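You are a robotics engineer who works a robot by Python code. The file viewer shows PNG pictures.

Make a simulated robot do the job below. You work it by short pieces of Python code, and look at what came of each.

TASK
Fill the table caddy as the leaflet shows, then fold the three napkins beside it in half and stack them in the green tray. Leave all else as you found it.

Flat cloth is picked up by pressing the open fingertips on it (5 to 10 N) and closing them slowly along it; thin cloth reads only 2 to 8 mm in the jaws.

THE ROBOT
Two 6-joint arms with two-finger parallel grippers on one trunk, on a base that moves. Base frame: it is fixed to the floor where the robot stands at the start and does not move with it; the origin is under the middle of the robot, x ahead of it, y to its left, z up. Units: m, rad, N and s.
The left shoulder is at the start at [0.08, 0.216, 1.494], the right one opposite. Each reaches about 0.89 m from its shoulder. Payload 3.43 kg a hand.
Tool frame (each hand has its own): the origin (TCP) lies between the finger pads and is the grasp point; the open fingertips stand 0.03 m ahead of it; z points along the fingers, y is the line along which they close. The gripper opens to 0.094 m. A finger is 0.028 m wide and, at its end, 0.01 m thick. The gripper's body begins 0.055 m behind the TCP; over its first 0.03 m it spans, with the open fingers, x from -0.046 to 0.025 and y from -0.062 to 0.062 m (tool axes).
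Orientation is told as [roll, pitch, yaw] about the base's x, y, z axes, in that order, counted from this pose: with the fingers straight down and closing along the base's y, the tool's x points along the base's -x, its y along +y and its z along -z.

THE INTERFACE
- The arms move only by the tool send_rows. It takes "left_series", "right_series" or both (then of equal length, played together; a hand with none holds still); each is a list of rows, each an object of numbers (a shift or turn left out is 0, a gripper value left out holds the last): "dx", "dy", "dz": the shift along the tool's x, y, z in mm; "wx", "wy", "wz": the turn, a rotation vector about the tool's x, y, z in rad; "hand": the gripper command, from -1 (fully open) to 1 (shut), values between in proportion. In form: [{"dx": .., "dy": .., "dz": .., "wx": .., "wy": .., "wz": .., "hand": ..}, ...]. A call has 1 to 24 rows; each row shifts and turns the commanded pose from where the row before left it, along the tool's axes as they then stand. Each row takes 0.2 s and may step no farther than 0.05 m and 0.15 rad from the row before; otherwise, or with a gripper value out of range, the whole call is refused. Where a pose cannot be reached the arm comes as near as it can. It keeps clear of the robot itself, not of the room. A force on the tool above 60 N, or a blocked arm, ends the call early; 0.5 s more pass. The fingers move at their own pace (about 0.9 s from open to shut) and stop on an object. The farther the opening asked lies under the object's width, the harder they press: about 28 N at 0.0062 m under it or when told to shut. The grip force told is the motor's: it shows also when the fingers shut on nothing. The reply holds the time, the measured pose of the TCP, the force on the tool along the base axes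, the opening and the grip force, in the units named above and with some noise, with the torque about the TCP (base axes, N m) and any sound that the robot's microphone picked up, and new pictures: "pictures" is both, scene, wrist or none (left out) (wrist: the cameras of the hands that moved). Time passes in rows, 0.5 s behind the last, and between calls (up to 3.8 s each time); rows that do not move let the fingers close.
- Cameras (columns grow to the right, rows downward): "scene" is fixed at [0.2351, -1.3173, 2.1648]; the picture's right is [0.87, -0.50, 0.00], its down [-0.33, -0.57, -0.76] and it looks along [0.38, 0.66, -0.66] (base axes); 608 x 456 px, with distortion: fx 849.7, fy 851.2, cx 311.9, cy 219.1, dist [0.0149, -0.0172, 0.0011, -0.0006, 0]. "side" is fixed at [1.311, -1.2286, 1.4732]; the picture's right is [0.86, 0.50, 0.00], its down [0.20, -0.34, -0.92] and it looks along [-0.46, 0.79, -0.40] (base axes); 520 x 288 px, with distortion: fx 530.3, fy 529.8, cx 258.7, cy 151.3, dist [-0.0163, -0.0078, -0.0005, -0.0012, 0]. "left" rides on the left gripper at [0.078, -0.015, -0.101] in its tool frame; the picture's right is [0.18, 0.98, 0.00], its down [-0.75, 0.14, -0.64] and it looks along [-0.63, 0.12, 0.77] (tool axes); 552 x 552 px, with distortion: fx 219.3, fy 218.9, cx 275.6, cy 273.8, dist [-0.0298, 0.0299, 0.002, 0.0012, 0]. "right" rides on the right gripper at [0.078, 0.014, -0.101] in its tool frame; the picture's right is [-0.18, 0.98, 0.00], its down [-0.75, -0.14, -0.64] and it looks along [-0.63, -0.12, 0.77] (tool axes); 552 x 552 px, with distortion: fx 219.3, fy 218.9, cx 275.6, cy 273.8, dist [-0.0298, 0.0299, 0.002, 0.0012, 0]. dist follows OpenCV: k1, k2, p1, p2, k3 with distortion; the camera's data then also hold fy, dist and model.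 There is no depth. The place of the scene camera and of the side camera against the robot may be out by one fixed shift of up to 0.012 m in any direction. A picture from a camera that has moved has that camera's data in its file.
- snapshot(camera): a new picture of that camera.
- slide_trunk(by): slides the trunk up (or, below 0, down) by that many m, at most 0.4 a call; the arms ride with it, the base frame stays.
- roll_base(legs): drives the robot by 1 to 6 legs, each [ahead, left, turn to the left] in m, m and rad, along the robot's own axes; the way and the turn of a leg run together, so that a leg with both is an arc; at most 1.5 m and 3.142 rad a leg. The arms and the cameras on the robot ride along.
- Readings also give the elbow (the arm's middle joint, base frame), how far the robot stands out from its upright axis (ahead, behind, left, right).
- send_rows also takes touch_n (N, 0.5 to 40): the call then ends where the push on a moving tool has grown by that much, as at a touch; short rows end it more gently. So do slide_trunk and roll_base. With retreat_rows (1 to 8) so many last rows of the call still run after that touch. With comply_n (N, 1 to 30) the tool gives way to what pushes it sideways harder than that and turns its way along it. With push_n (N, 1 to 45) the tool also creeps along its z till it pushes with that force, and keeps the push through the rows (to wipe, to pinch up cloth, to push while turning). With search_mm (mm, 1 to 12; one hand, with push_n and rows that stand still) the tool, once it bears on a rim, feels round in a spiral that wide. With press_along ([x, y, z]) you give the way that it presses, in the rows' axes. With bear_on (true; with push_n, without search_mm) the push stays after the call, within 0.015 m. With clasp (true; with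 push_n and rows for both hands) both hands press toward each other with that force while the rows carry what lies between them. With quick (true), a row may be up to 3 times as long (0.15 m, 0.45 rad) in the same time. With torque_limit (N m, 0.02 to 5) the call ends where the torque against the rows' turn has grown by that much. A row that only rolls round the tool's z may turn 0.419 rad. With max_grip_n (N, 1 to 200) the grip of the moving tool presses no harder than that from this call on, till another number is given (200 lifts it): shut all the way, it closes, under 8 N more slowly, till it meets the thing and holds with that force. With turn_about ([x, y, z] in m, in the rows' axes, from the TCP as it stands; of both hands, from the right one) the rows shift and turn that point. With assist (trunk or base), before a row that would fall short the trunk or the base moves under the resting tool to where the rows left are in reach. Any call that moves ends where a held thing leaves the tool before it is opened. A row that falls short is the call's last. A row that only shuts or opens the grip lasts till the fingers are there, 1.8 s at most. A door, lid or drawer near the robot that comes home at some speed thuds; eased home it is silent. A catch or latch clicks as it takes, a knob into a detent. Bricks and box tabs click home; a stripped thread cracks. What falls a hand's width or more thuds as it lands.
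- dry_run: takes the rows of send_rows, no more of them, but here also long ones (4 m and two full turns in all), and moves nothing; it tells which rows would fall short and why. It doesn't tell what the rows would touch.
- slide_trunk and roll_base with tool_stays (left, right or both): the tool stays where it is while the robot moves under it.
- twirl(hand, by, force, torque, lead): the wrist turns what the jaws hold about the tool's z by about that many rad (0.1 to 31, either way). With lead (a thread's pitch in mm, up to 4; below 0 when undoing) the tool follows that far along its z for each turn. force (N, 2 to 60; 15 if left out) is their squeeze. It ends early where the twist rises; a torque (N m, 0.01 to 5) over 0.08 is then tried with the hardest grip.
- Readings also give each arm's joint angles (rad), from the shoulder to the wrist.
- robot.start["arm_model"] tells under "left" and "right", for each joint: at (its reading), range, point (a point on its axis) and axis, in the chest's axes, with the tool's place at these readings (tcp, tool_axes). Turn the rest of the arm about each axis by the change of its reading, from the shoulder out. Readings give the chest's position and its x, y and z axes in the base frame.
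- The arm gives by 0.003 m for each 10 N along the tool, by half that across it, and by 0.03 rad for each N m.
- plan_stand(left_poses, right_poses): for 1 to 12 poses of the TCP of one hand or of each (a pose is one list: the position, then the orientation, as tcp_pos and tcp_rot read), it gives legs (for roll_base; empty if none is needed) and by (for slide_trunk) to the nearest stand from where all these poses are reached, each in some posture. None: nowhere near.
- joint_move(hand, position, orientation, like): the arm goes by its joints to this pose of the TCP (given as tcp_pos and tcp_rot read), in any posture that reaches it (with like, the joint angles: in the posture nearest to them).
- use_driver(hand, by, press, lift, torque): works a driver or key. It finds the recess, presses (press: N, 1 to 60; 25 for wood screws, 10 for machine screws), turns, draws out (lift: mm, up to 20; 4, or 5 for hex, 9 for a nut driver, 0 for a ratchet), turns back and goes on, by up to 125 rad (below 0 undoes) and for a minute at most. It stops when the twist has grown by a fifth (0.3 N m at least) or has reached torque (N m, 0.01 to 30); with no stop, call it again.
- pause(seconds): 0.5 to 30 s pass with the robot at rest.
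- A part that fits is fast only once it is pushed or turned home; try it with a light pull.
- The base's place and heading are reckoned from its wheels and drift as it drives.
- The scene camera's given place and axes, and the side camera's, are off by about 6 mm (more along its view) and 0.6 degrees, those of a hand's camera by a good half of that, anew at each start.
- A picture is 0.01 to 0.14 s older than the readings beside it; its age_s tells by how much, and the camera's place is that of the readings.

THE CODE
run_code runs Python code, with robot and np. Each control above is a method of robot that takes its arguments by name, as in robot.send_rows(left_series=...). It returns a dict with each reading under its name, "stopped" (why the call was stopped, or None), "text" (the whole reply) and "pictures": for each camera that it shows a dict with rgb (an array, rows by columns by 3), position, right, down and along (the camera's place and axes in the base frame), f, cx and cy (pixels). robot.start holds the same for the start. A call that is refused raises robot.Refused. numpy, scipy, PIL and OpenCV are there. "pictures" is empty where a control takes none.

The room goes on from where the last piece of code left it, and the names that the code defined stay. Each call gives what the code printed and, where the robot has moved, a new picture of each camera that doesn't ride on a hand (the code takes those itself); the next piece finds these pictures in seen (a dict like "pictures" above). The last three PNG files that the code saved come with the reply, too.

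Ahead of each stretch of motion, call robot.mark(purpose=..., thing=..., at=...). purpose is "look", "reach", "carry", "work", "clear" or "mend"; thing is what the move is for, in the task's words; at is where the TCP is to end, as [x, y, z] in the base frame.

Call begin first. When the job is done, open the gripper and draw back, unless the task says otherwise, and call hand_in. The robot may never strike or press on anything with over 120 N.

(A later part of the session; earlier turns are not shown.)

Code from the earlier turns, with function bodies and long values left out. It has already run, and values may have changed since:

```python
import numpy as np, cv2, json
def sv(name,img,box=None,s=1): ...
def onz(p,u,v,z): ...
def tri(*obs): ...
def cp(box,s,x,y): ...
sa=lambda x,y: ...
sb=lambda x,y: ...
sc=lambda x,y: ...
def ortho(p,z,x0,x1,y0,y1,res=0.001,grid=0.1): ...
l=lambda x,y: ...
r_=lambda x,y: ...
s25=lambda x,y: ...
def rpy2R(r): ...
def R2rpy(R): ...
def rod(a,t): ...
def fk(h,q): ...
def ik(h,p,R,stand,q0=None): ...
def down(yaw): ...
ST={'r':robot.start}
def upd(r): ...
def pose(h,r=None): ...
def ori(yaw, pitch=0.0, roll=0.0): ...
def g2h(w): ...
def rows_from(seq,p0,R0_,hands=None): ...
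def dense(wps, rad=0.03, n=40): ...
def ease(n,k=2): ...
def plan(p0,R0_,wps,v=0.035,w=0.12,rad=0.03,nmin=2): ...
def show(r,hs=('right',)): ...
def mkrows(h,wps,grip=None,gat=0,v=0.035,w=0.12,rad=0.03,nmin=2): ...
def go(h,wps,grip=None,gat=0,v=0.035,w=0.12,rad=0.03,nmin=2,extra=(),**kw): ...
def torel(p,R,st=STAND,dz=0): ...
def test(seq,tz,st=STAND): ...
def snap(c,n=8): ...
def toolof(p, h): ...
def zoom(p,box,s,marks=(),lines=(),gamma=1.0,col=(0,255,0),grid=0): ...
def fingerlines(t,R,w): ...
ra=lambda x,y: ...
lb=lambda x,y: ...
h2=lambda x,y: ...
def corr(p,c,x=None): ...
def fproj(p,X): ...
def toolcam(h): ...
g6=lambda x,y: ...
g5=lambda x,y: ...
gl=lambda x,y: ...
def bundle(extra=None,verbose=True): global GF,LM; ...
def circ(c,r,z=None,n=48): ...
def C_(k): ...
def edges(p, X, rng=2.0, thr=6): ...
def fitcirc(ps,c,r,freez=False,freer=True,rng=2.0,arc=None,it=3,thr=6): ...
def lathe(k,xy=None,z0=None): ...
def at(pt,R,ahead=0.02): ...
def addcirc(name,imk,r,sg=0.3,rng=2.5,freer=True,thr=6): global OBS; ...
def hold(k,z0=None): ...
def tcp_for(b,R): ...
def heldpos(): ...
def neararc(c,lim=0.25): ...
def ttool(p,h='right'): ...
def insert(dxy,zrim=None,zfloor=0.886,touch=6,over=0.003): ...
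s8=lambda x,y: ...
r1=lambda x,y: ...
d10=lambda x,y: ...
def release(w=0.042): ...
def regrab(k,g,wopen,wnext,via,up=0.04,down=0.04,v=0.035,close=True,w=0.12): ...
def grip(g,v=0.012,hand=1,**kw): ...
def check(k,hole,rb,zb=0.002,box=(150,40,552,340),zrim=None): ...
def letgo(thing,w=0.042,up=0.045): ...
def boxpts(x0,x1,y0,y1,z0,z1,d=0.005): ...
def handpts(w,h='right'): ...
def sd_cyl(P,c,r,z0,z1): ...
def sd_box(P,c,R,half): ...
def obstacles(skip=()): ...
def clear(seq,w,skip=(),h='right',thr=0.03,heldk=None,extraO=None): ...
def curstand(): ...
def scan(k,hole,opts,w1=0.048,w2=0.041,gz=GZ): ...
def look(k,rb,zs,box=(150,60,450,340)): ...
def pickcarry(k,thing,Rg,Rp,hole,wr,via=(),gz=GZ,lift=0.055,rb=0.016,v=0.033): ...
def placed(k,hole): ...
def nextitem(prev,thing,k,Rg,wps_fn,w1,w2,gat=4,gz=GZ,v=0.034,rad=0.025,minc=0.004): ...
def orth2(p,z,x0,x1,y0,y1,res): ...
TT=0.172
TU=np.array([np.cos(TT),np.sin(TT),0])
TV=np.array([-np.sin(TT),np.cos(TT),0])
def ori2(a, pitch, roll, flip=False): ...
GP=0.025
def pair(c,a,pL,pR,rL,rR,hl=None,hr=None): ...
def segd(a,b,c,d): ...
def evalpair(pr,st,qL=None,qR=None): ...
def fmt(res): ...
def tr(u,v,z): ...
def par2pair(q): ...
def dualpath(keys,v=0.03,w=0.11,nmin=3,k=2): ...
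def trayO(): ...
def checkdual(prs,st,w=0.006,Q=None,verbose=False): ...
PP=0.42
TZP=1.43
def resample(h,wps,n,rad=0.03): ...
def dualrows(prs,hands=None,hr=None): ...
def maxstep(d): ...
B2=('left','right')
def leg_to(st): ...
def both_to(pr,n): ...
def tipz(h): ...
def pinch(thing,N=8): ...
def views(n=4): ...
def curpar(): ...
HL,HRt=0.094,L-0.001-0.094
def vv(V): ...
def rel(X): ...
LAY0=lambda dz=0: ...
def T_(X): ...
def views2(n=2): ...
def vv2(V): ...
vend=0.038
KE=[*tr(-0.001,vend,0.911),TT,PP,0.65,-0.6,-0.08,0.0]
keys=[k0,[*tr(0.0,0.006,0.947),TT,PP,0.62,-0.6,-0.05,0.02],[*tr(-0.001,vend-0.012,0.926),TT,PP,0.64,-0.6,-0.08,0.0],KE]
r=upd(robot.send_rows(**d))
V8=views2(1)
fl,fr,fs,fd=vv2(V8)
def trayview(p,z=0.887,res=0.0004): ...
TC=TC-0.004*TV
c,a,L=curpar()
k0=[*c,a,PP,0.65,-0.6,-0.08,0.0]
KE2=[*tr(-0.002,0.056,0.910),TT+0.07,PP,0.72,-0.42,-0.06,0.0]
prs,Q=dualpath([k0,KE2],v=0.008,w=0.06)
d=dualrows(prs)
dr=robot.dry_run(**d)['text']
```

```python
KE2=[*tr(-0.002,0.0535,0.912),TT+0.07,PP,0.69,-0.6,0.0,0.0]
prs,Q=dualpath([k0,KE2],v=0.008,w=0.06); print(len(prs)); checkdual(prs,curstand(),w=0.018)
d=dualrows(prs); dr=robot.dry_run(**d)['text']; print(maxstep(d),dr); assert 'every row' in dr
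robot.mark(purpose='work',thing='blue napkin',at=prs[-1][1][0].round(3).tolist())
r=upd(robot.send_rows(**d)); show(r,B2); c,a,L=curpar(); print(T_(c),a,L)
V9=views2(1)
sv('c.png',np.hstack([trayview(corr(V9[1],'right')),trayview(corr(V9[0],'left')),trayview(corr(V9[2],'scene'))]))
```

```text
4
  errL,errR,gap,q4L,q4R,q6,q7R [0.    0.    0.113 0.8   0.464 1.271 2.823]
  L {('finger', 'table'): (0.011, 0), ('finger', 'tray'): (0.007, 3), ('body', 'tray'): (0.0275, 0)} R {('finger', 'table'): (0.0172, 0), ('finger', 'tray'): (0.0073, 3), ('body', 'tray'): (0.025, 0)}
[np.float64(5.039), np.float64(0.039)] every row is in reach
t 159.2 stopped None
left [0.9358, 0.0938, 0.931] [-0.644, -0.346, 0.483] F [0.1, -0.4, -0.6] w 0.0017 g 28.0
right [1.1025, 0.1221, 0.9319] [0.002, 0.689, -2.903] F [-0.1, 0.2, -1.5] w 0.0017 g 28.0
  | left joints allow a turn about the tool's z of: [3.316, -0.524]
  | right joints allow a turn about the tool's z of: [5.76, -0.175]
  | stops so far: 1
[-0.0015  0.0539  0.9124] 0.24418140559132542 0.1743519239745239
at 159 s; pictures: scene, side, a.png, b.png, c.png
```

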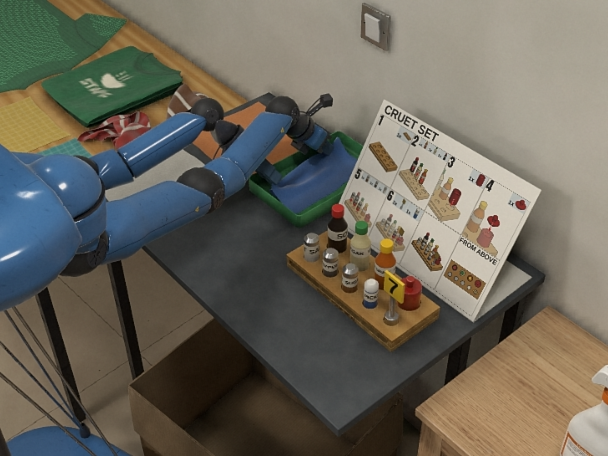

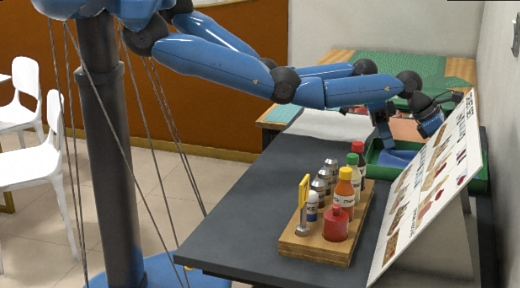

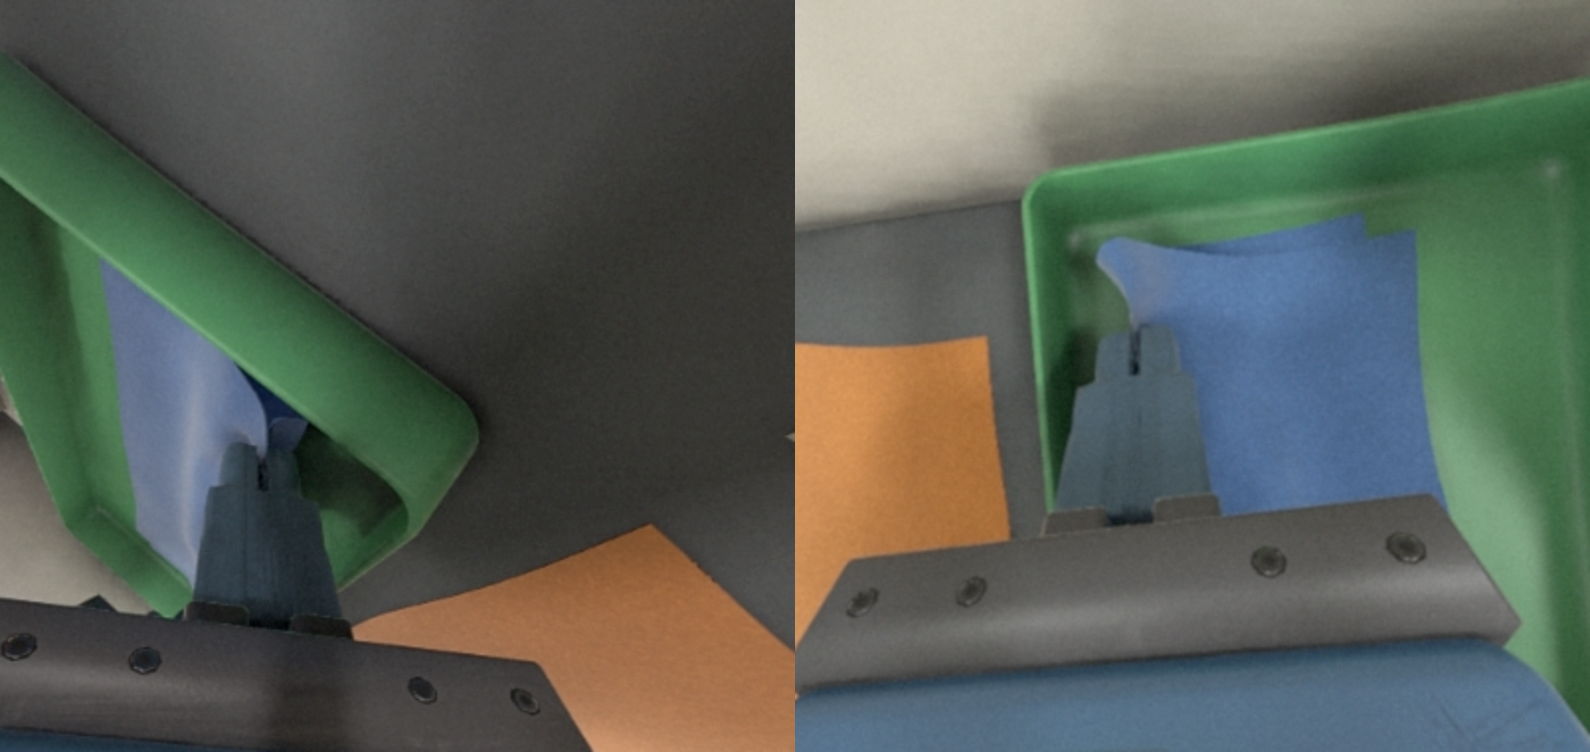

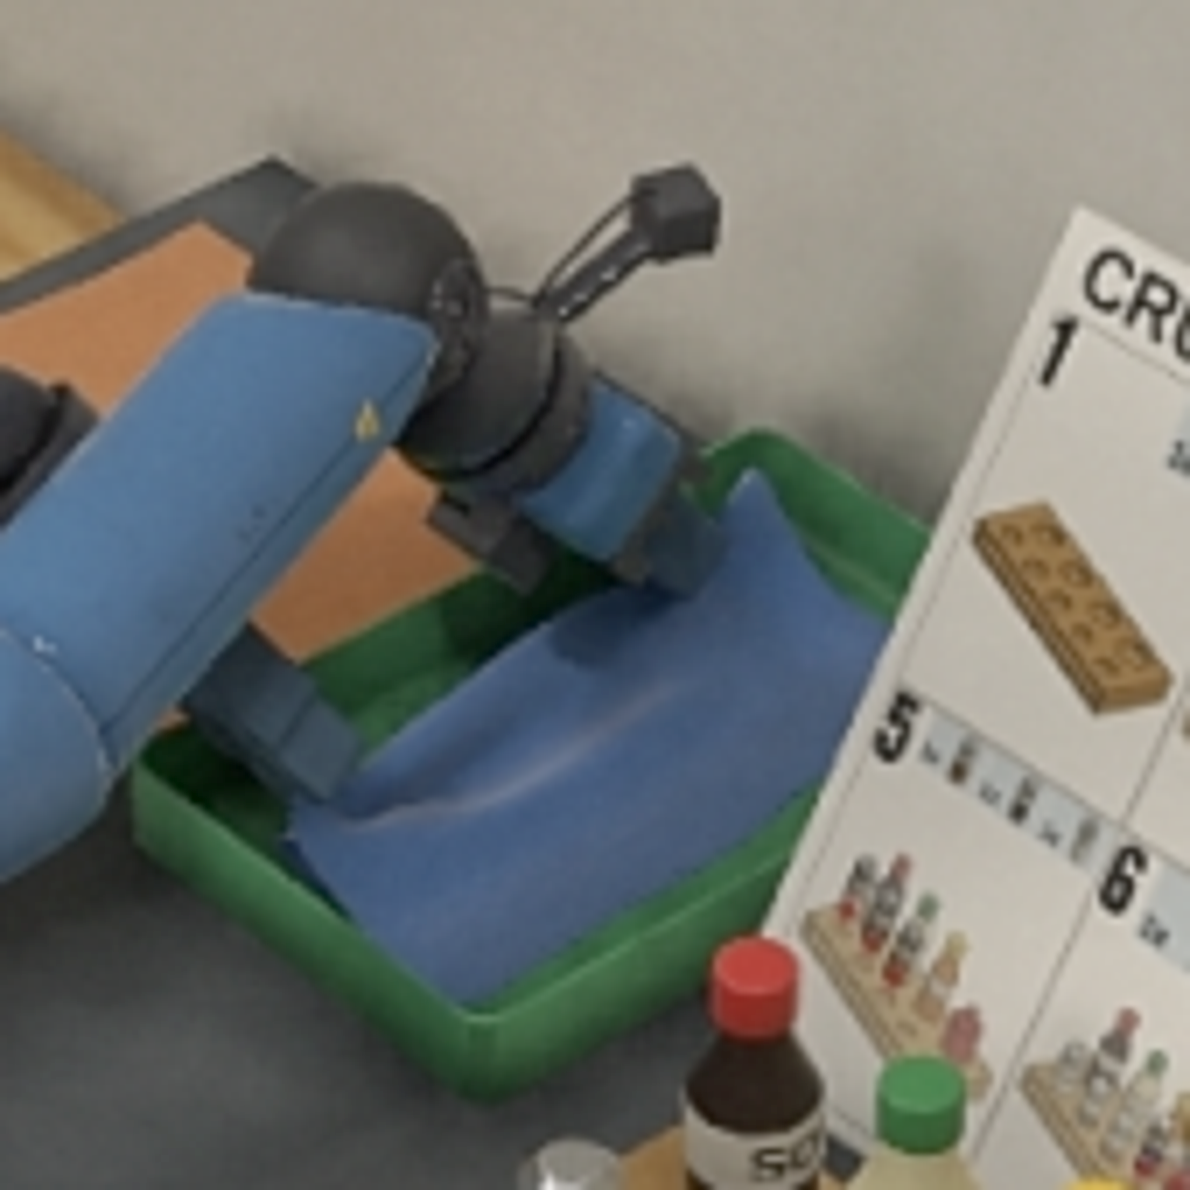

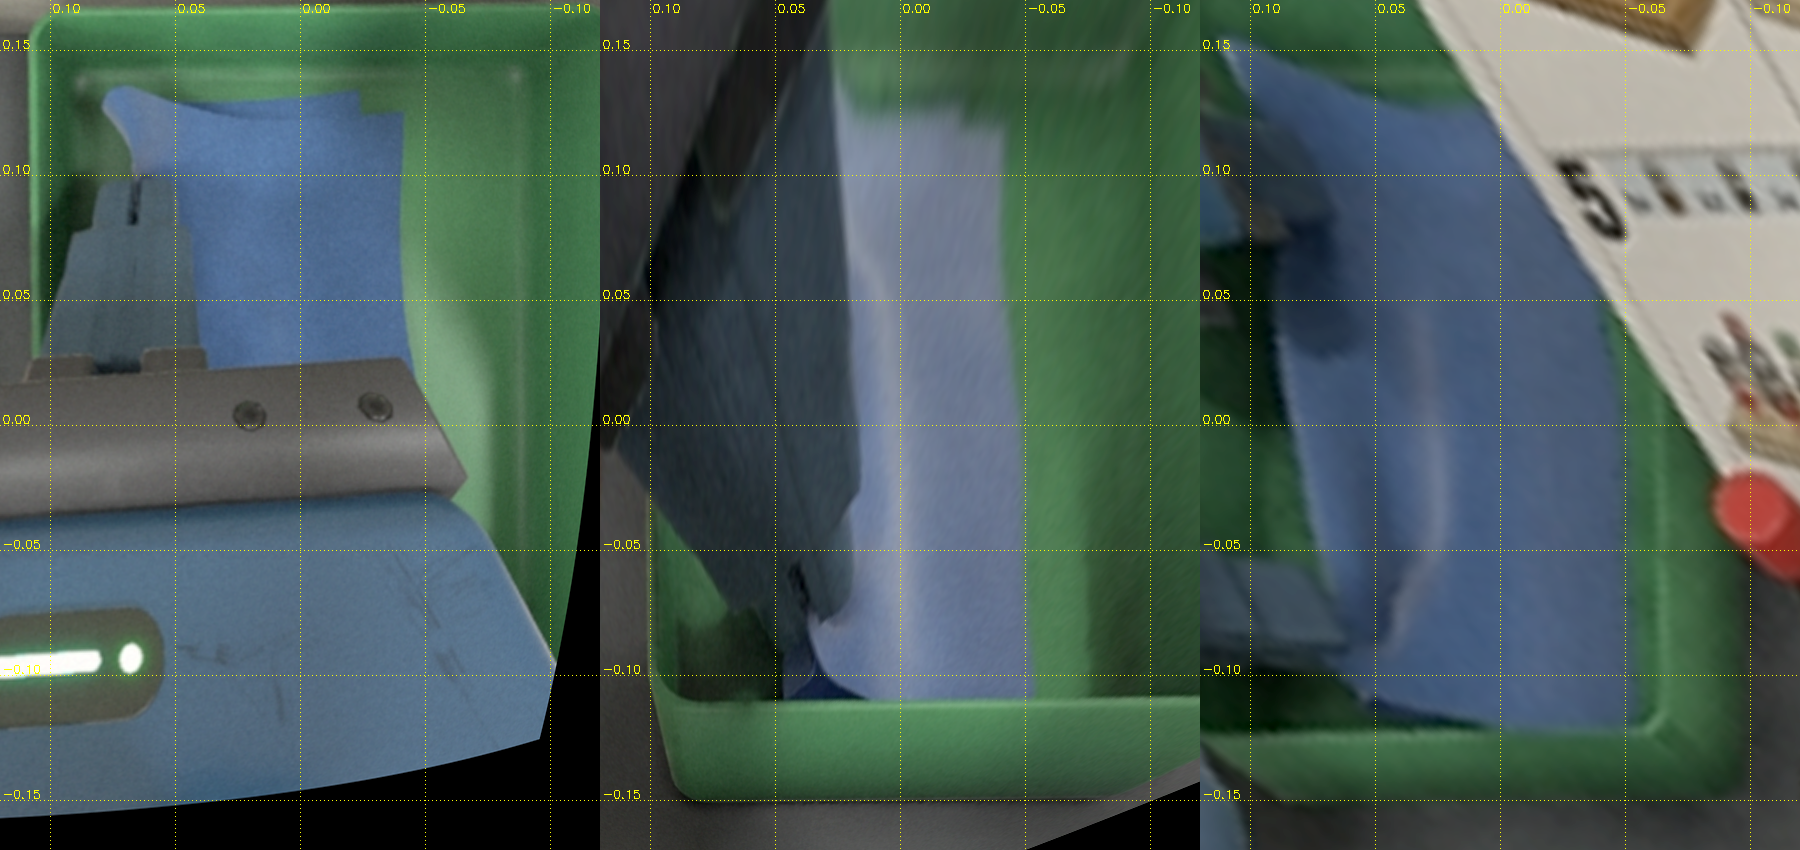

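```python
print(HL,HRt,GP,KE2,TC,TT)
show(ST['r'],B2)
```

```text
0.094 0.08035234261252952 0.025 [np.float64(1.0395574287808191), np.float64(0.10592729298992802), np.float64(0.912), 0.242, 0.42, 0.69, -0.6, 0.0, 0.0] [1.05068461 0.05355902 0.        ] 0.172
t 159.2 stopped None
left [0.9358, 0.0938, 0.931] [-0.644, -0.346, 0.483] F [0.1, -0.4, -0.6] w 0.0017 g 28.0
right [1.1025, 0.1221, 0.9319] [0.002, 0.689, -2.903] F [-0.1, 0.2, -1.5] w 0.0017 g 28.0
  | left joints allow a turn about the tool's z of: [3.316, -0.524]
  | right joints allow a turn about the tool's z of: [5.76, -0.175]
  | stops so far: 1
at 159 s; pictures: none, as the robot has not moved
```

```python
V=views2(2)
```

```text
at 159 s; pictures: a.png, b.png, c.png
```

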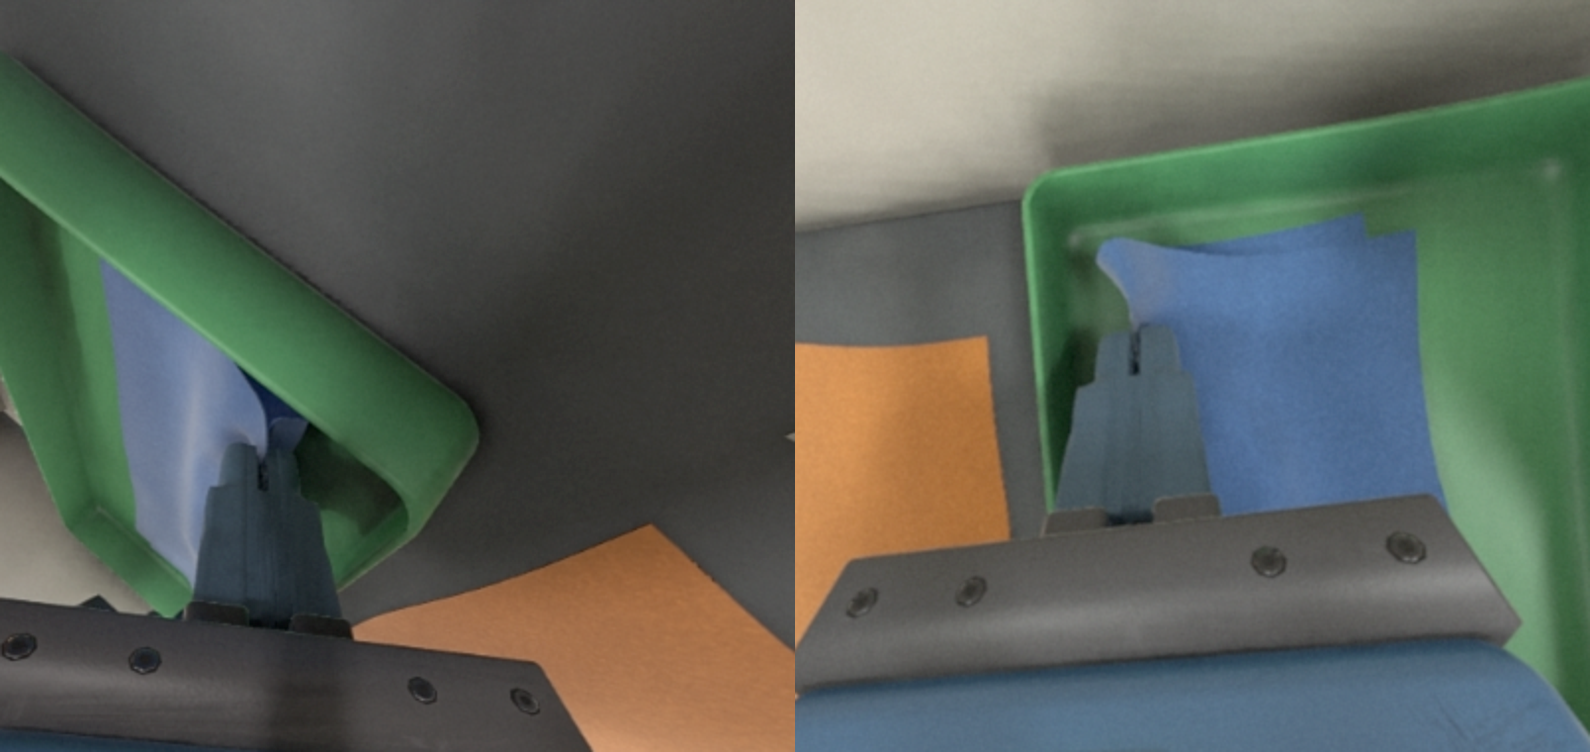

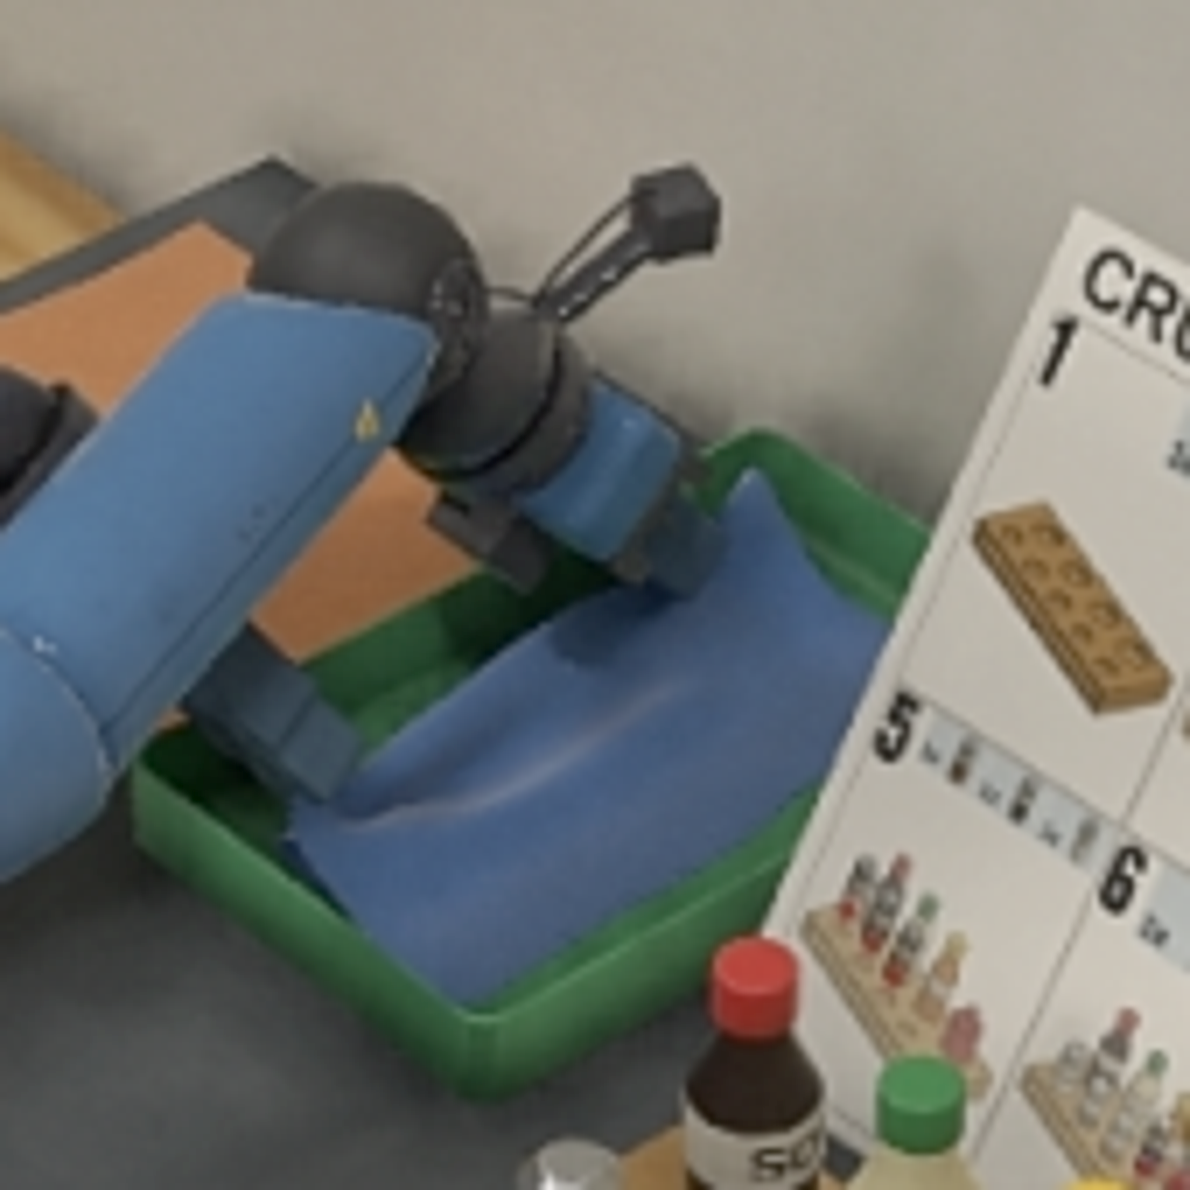

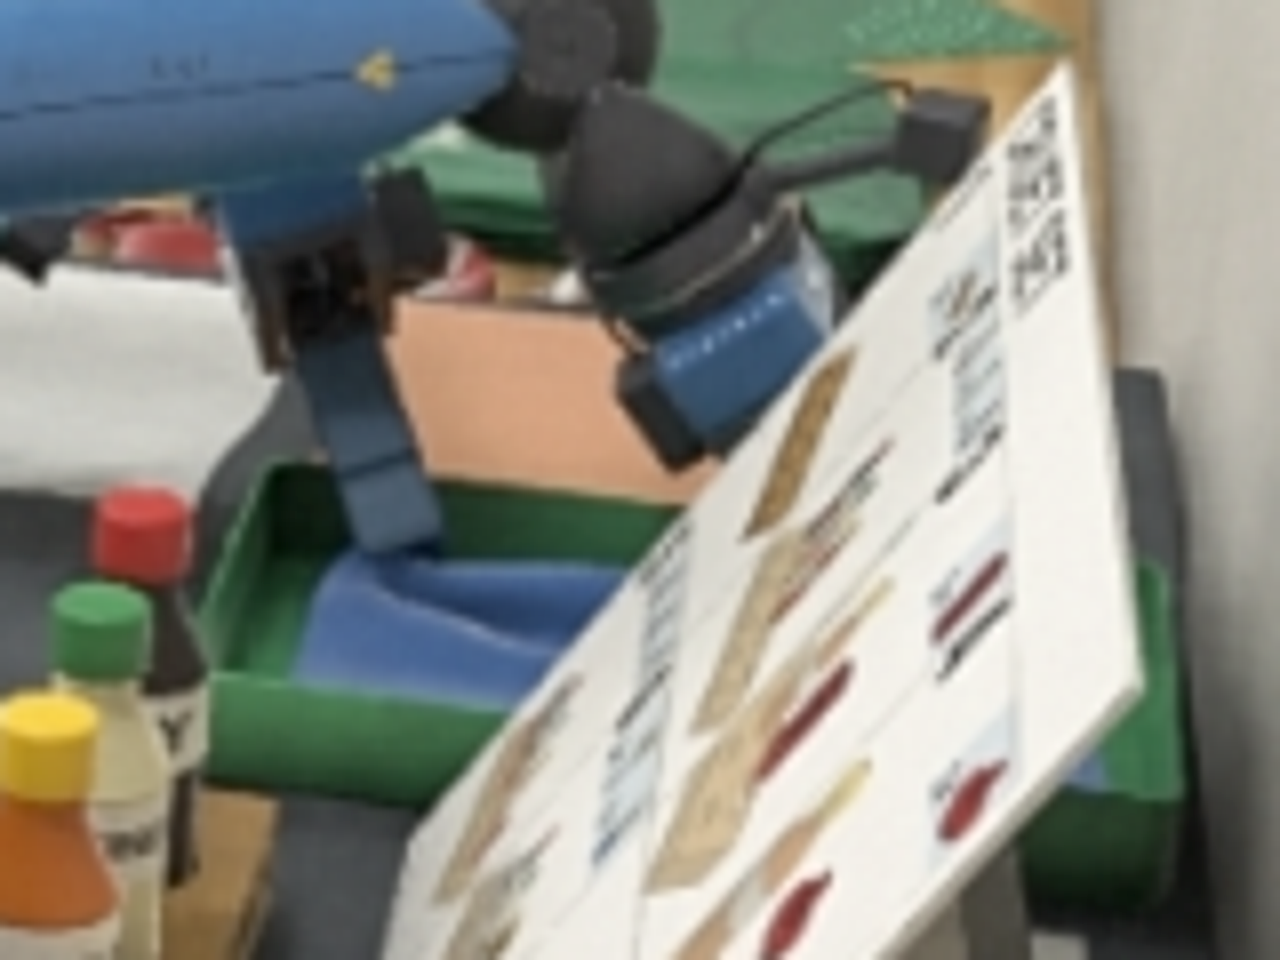

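```python
K0=list(KE2)
K1=[*tr(-0.006,0.052,0.935),TT+0.07,PP,0.69,-0.6,0.0,0.0]
K2=[*tr(-0.02,0.05,0.965),TT+0.04,PP,0.66,-0.55,0.0,0.0]
prs,Q=dualpath([K0,K1,K2],v=0.018,w=0.08)
print(len(prs)); checkdual(prs,curstand(),0.018)
cur=(pose('left'),pose('right'))
prs=[cur,cur]+prs
hands=[g2h(0.018)]+[None]*(len(prs)-1)
d=dualrows(prs,hands); print(maxstep(d)); print(robot.dry_run(**d)['text'][:800])
```

```text
6
  errL,errR,gap,q4L,q4R,q6,q7R [0.    0.    0.102 0.885 0.626 1.463 2.847]
  L {('finger', 'table'): (0.0165, 0), ('finger', 'tray'): (0.0097, 0)} R {('finger', 'table'): (0.0238, 0), ('finger', 'tray'): (0.0083, 0)}
[np.float64(14.28), np.float64(0.023)]
every row is in reach
at 159 s; pictures: scene, side
```

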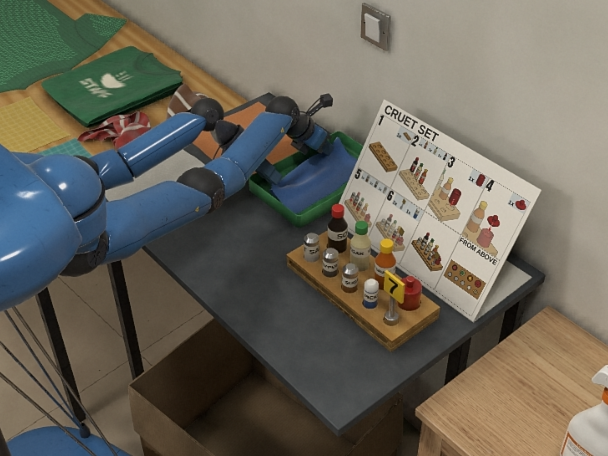

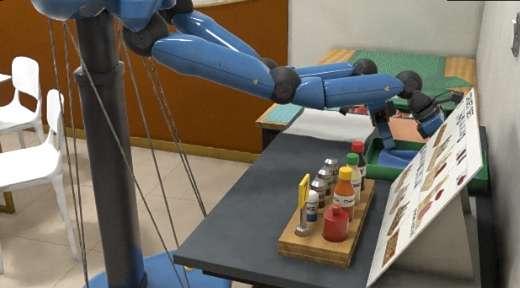

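```python
robot.mark(purpose='clear',thing='blue napkin',at=list(prs[-1][1][0]))
r=upd(robot.send_rows(**d)); show(r,B2)
V=views2(2)
```

```text
t 162.0 stopped None
left [0.9175, 0.0892, 0.9841] [-0.592, -0.351, 0.445] F [2.4, 2.2, 0.7] w 0.0178 g 0.0
right [1.0855, 0.1129, 0.9843] [-0.002, 0.663, -2.925] F [1.9, 3.0, -4.6] w 0.0178 g 0.1
  | left joints allow a turn about the tool's z of: [3.316, -0.349]
  | right joints allow a turn about the tool's z of: [5.76, -0.175]
  | stops so far: 1
at 162 s; pictures: scene, side, a.png, b.png, c.png
```

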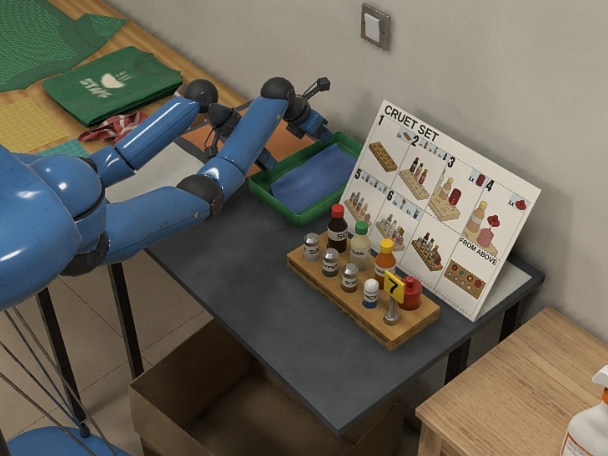

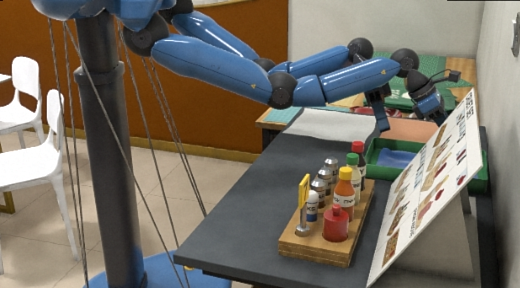

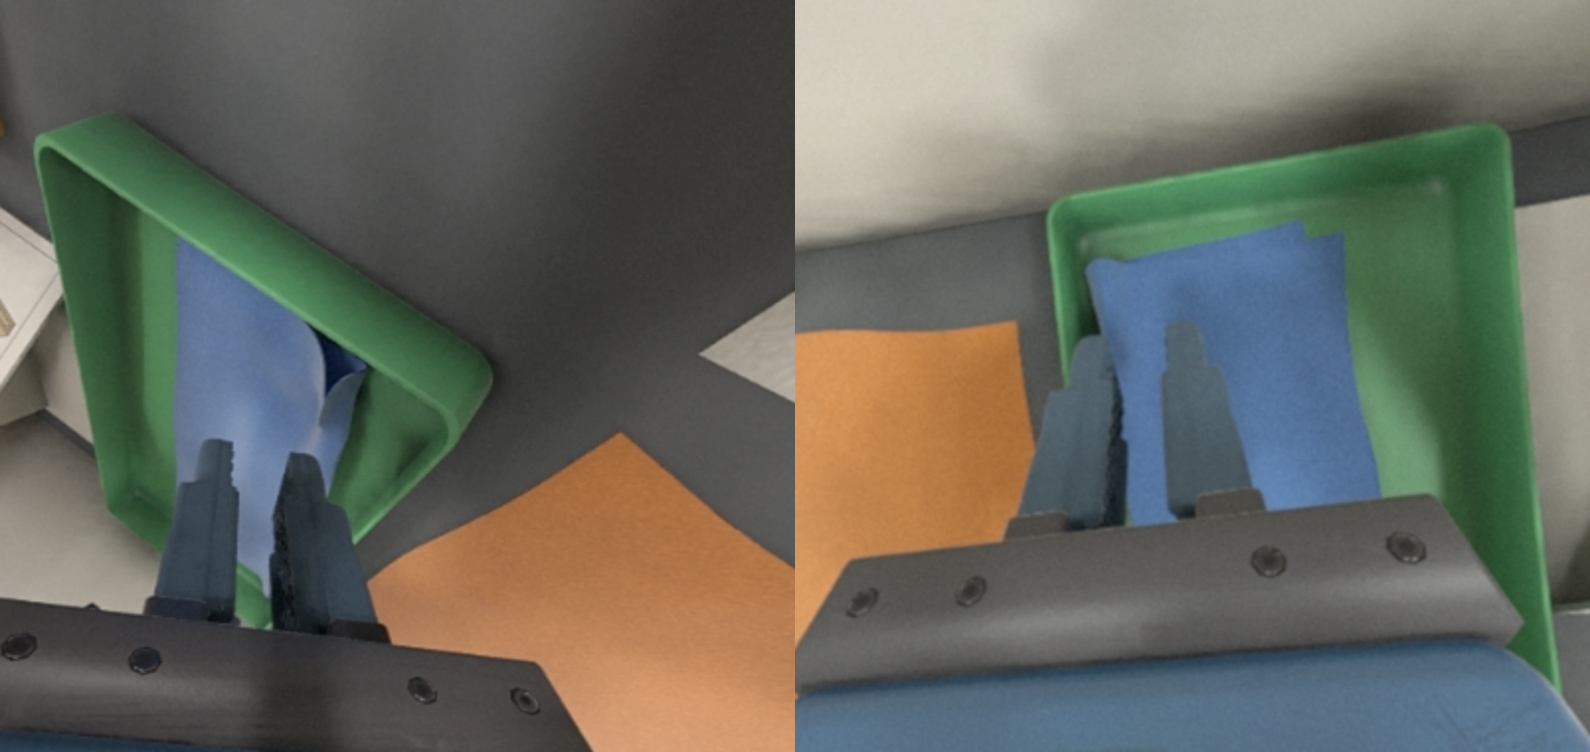

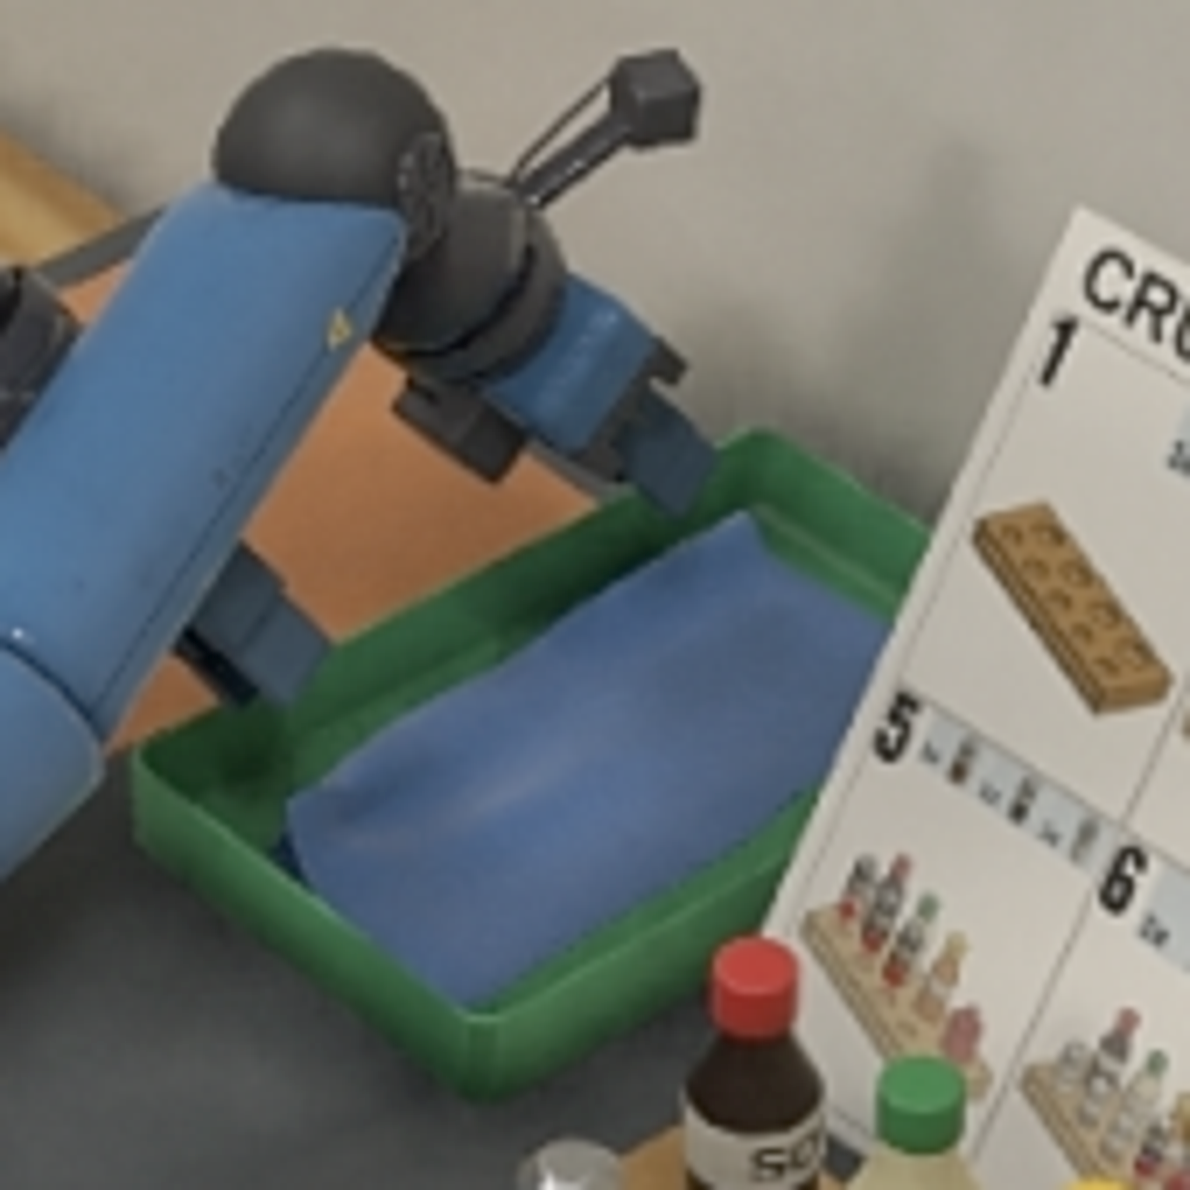

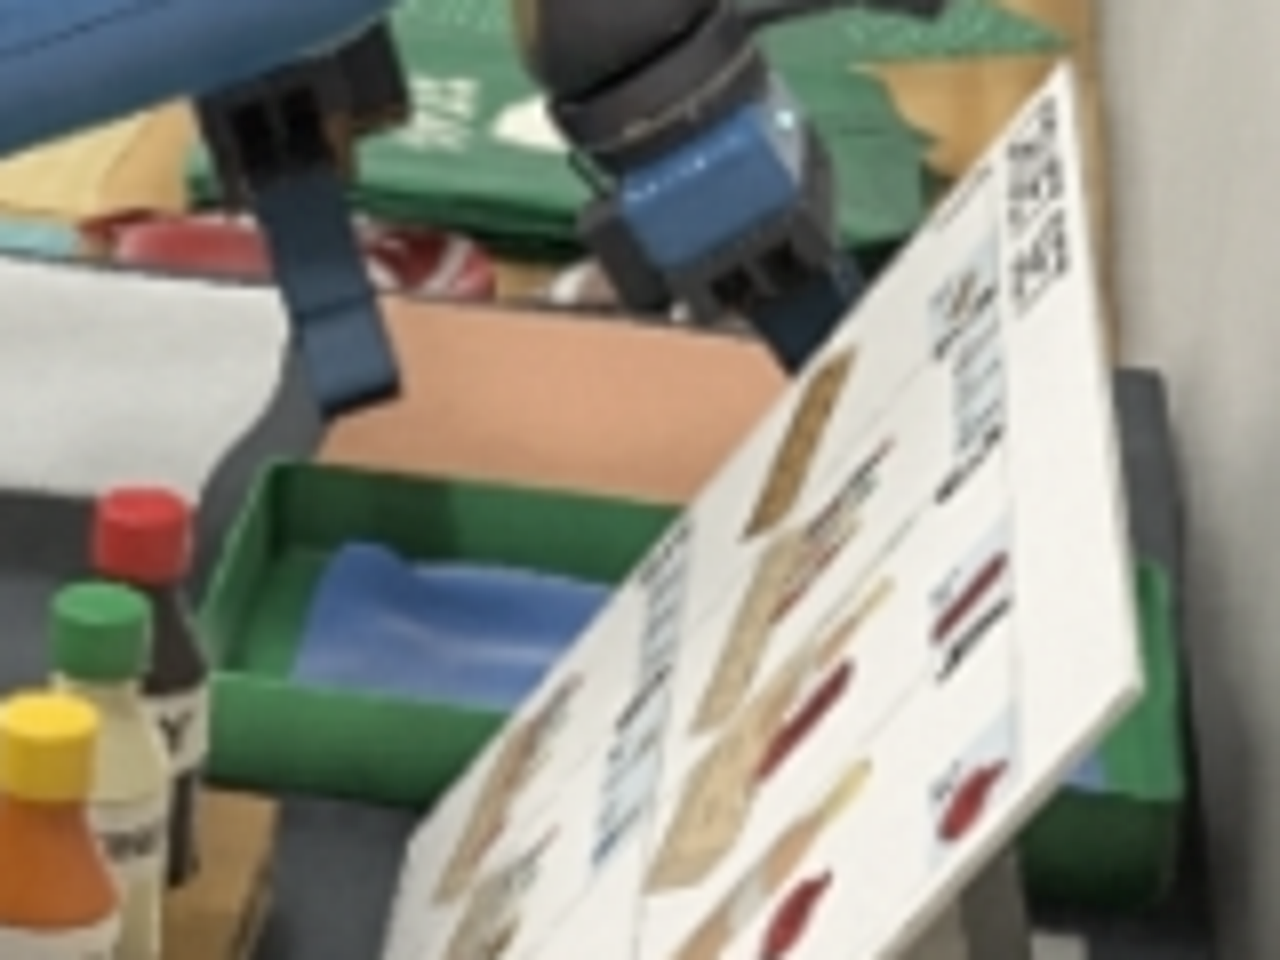

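```python
L_,R_,S_,D_=vv2(V)
print('near crease top',T_(tri([L_(362,372),S_(288,803),D_(350,545)])[0]) if True else '')
```

```text
Traceback (most recent call last):
  File "code72", line 3, in <module>
    print('near crease top',T_(tri([L_(362,372),S_(288,803),D_(350,545)])[0]) if True else '')
                               ~~~^^^^^^^^^^^^^^^^^^^^^^^^^^^^^^^^^^^^^^^
  File "code3", line 18, in tri
    o,r=ray(p,u,v);M=np.eye(3)-np.outer(r,r);A+=M;b+=M@o;rs.append((o,M))
        ~~~^^^^^^^
  File "code3", line 4, in ray
    K,d=Kd(p)
        ~~^^^
  File "code3", line 2, in Kd
    def Kd(p): return np.array([[p['f'],0,p['cx']],[0,p['fy'],p['cy']],[0,0,1.]]), np.array(p['dist'],float)
                                 ~^^^^^
TypeError: tuple indices must be integers or slices, not str
at 162 s; pictures: none, as the robot has not moved
```

```python
X,e=tri(L_(362,372),S_(288,803),D_(350,545)); print('near crease top',T_(X),e)
X,e=tri(R_(1090,265),S_(750,514)); print('far crease',T_(X),e)
for n,p in dict(farTop=R_(1343,235),farBot=R_(1303,221),nearTop=L_(178,240)).items(): print(n,T_(onz(*p,0.887)))
print(curstand())
dz=TZP-curstand()[3]
robot.mark(purpose='clear',thing='blue napkin',at=list(pose('right')[0]+[0,0,dz]))
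r=upd(robot.slide_trunk(by=float(dz))); show(r,B2); print(curstand())
Lq=snap('left',2); Rq=snap('right',3); Sq=snap('scene',3); Dq=snap('side',2)
sv('a.png',np.hstack([zoom(Lq,(0,0,552,552),1.45,gamma=0.8),zoom(Rq,(0,0,552,552),1.45,gamma=0.8)]))
sv('b.png',np.hstack([trayview(corr(q,c)) for q,c in((Lq,'left'),(Rq,'right'))]))
sv('c.png',zoom(Sq,(100,70,400,260),5,gamma=0.8))
```

```text
near crease top [-0.1169  0.0499  0.9039] [0.0102, 0.0054, 0.0053]
far crease [0.1236 0.082  0.8964] [0.0024, 0.0024]
farTop [ 0.1226 -0.0411  0.887 ]
farBot [ 0.132 -0.023  0.887]
nearTop [-0.1187 -0.054   0.887 ]
(0.23, -0.0838, np.float64(0.4997457671421533), 1.223)
t 165.1 stopped None
left [0.918, 0.0891, 1.1903] [-0.592, -0.349, 0.445] F [-0.9, 0.5, 0.8] w 0.0178 g 0.0
right [1.0865, 0.1127, 1.1898] [-0.002, 0.661, -2.925] F [0.0, -0.8, -0.9] w 0.0178 g 0.2
  | stops so far: 1
(0.2305, -0.0835, np.float64(0.4997457671421533), 1.4297)
at 165 s; pictures: scene, side, a.png, b.png, c.png
```

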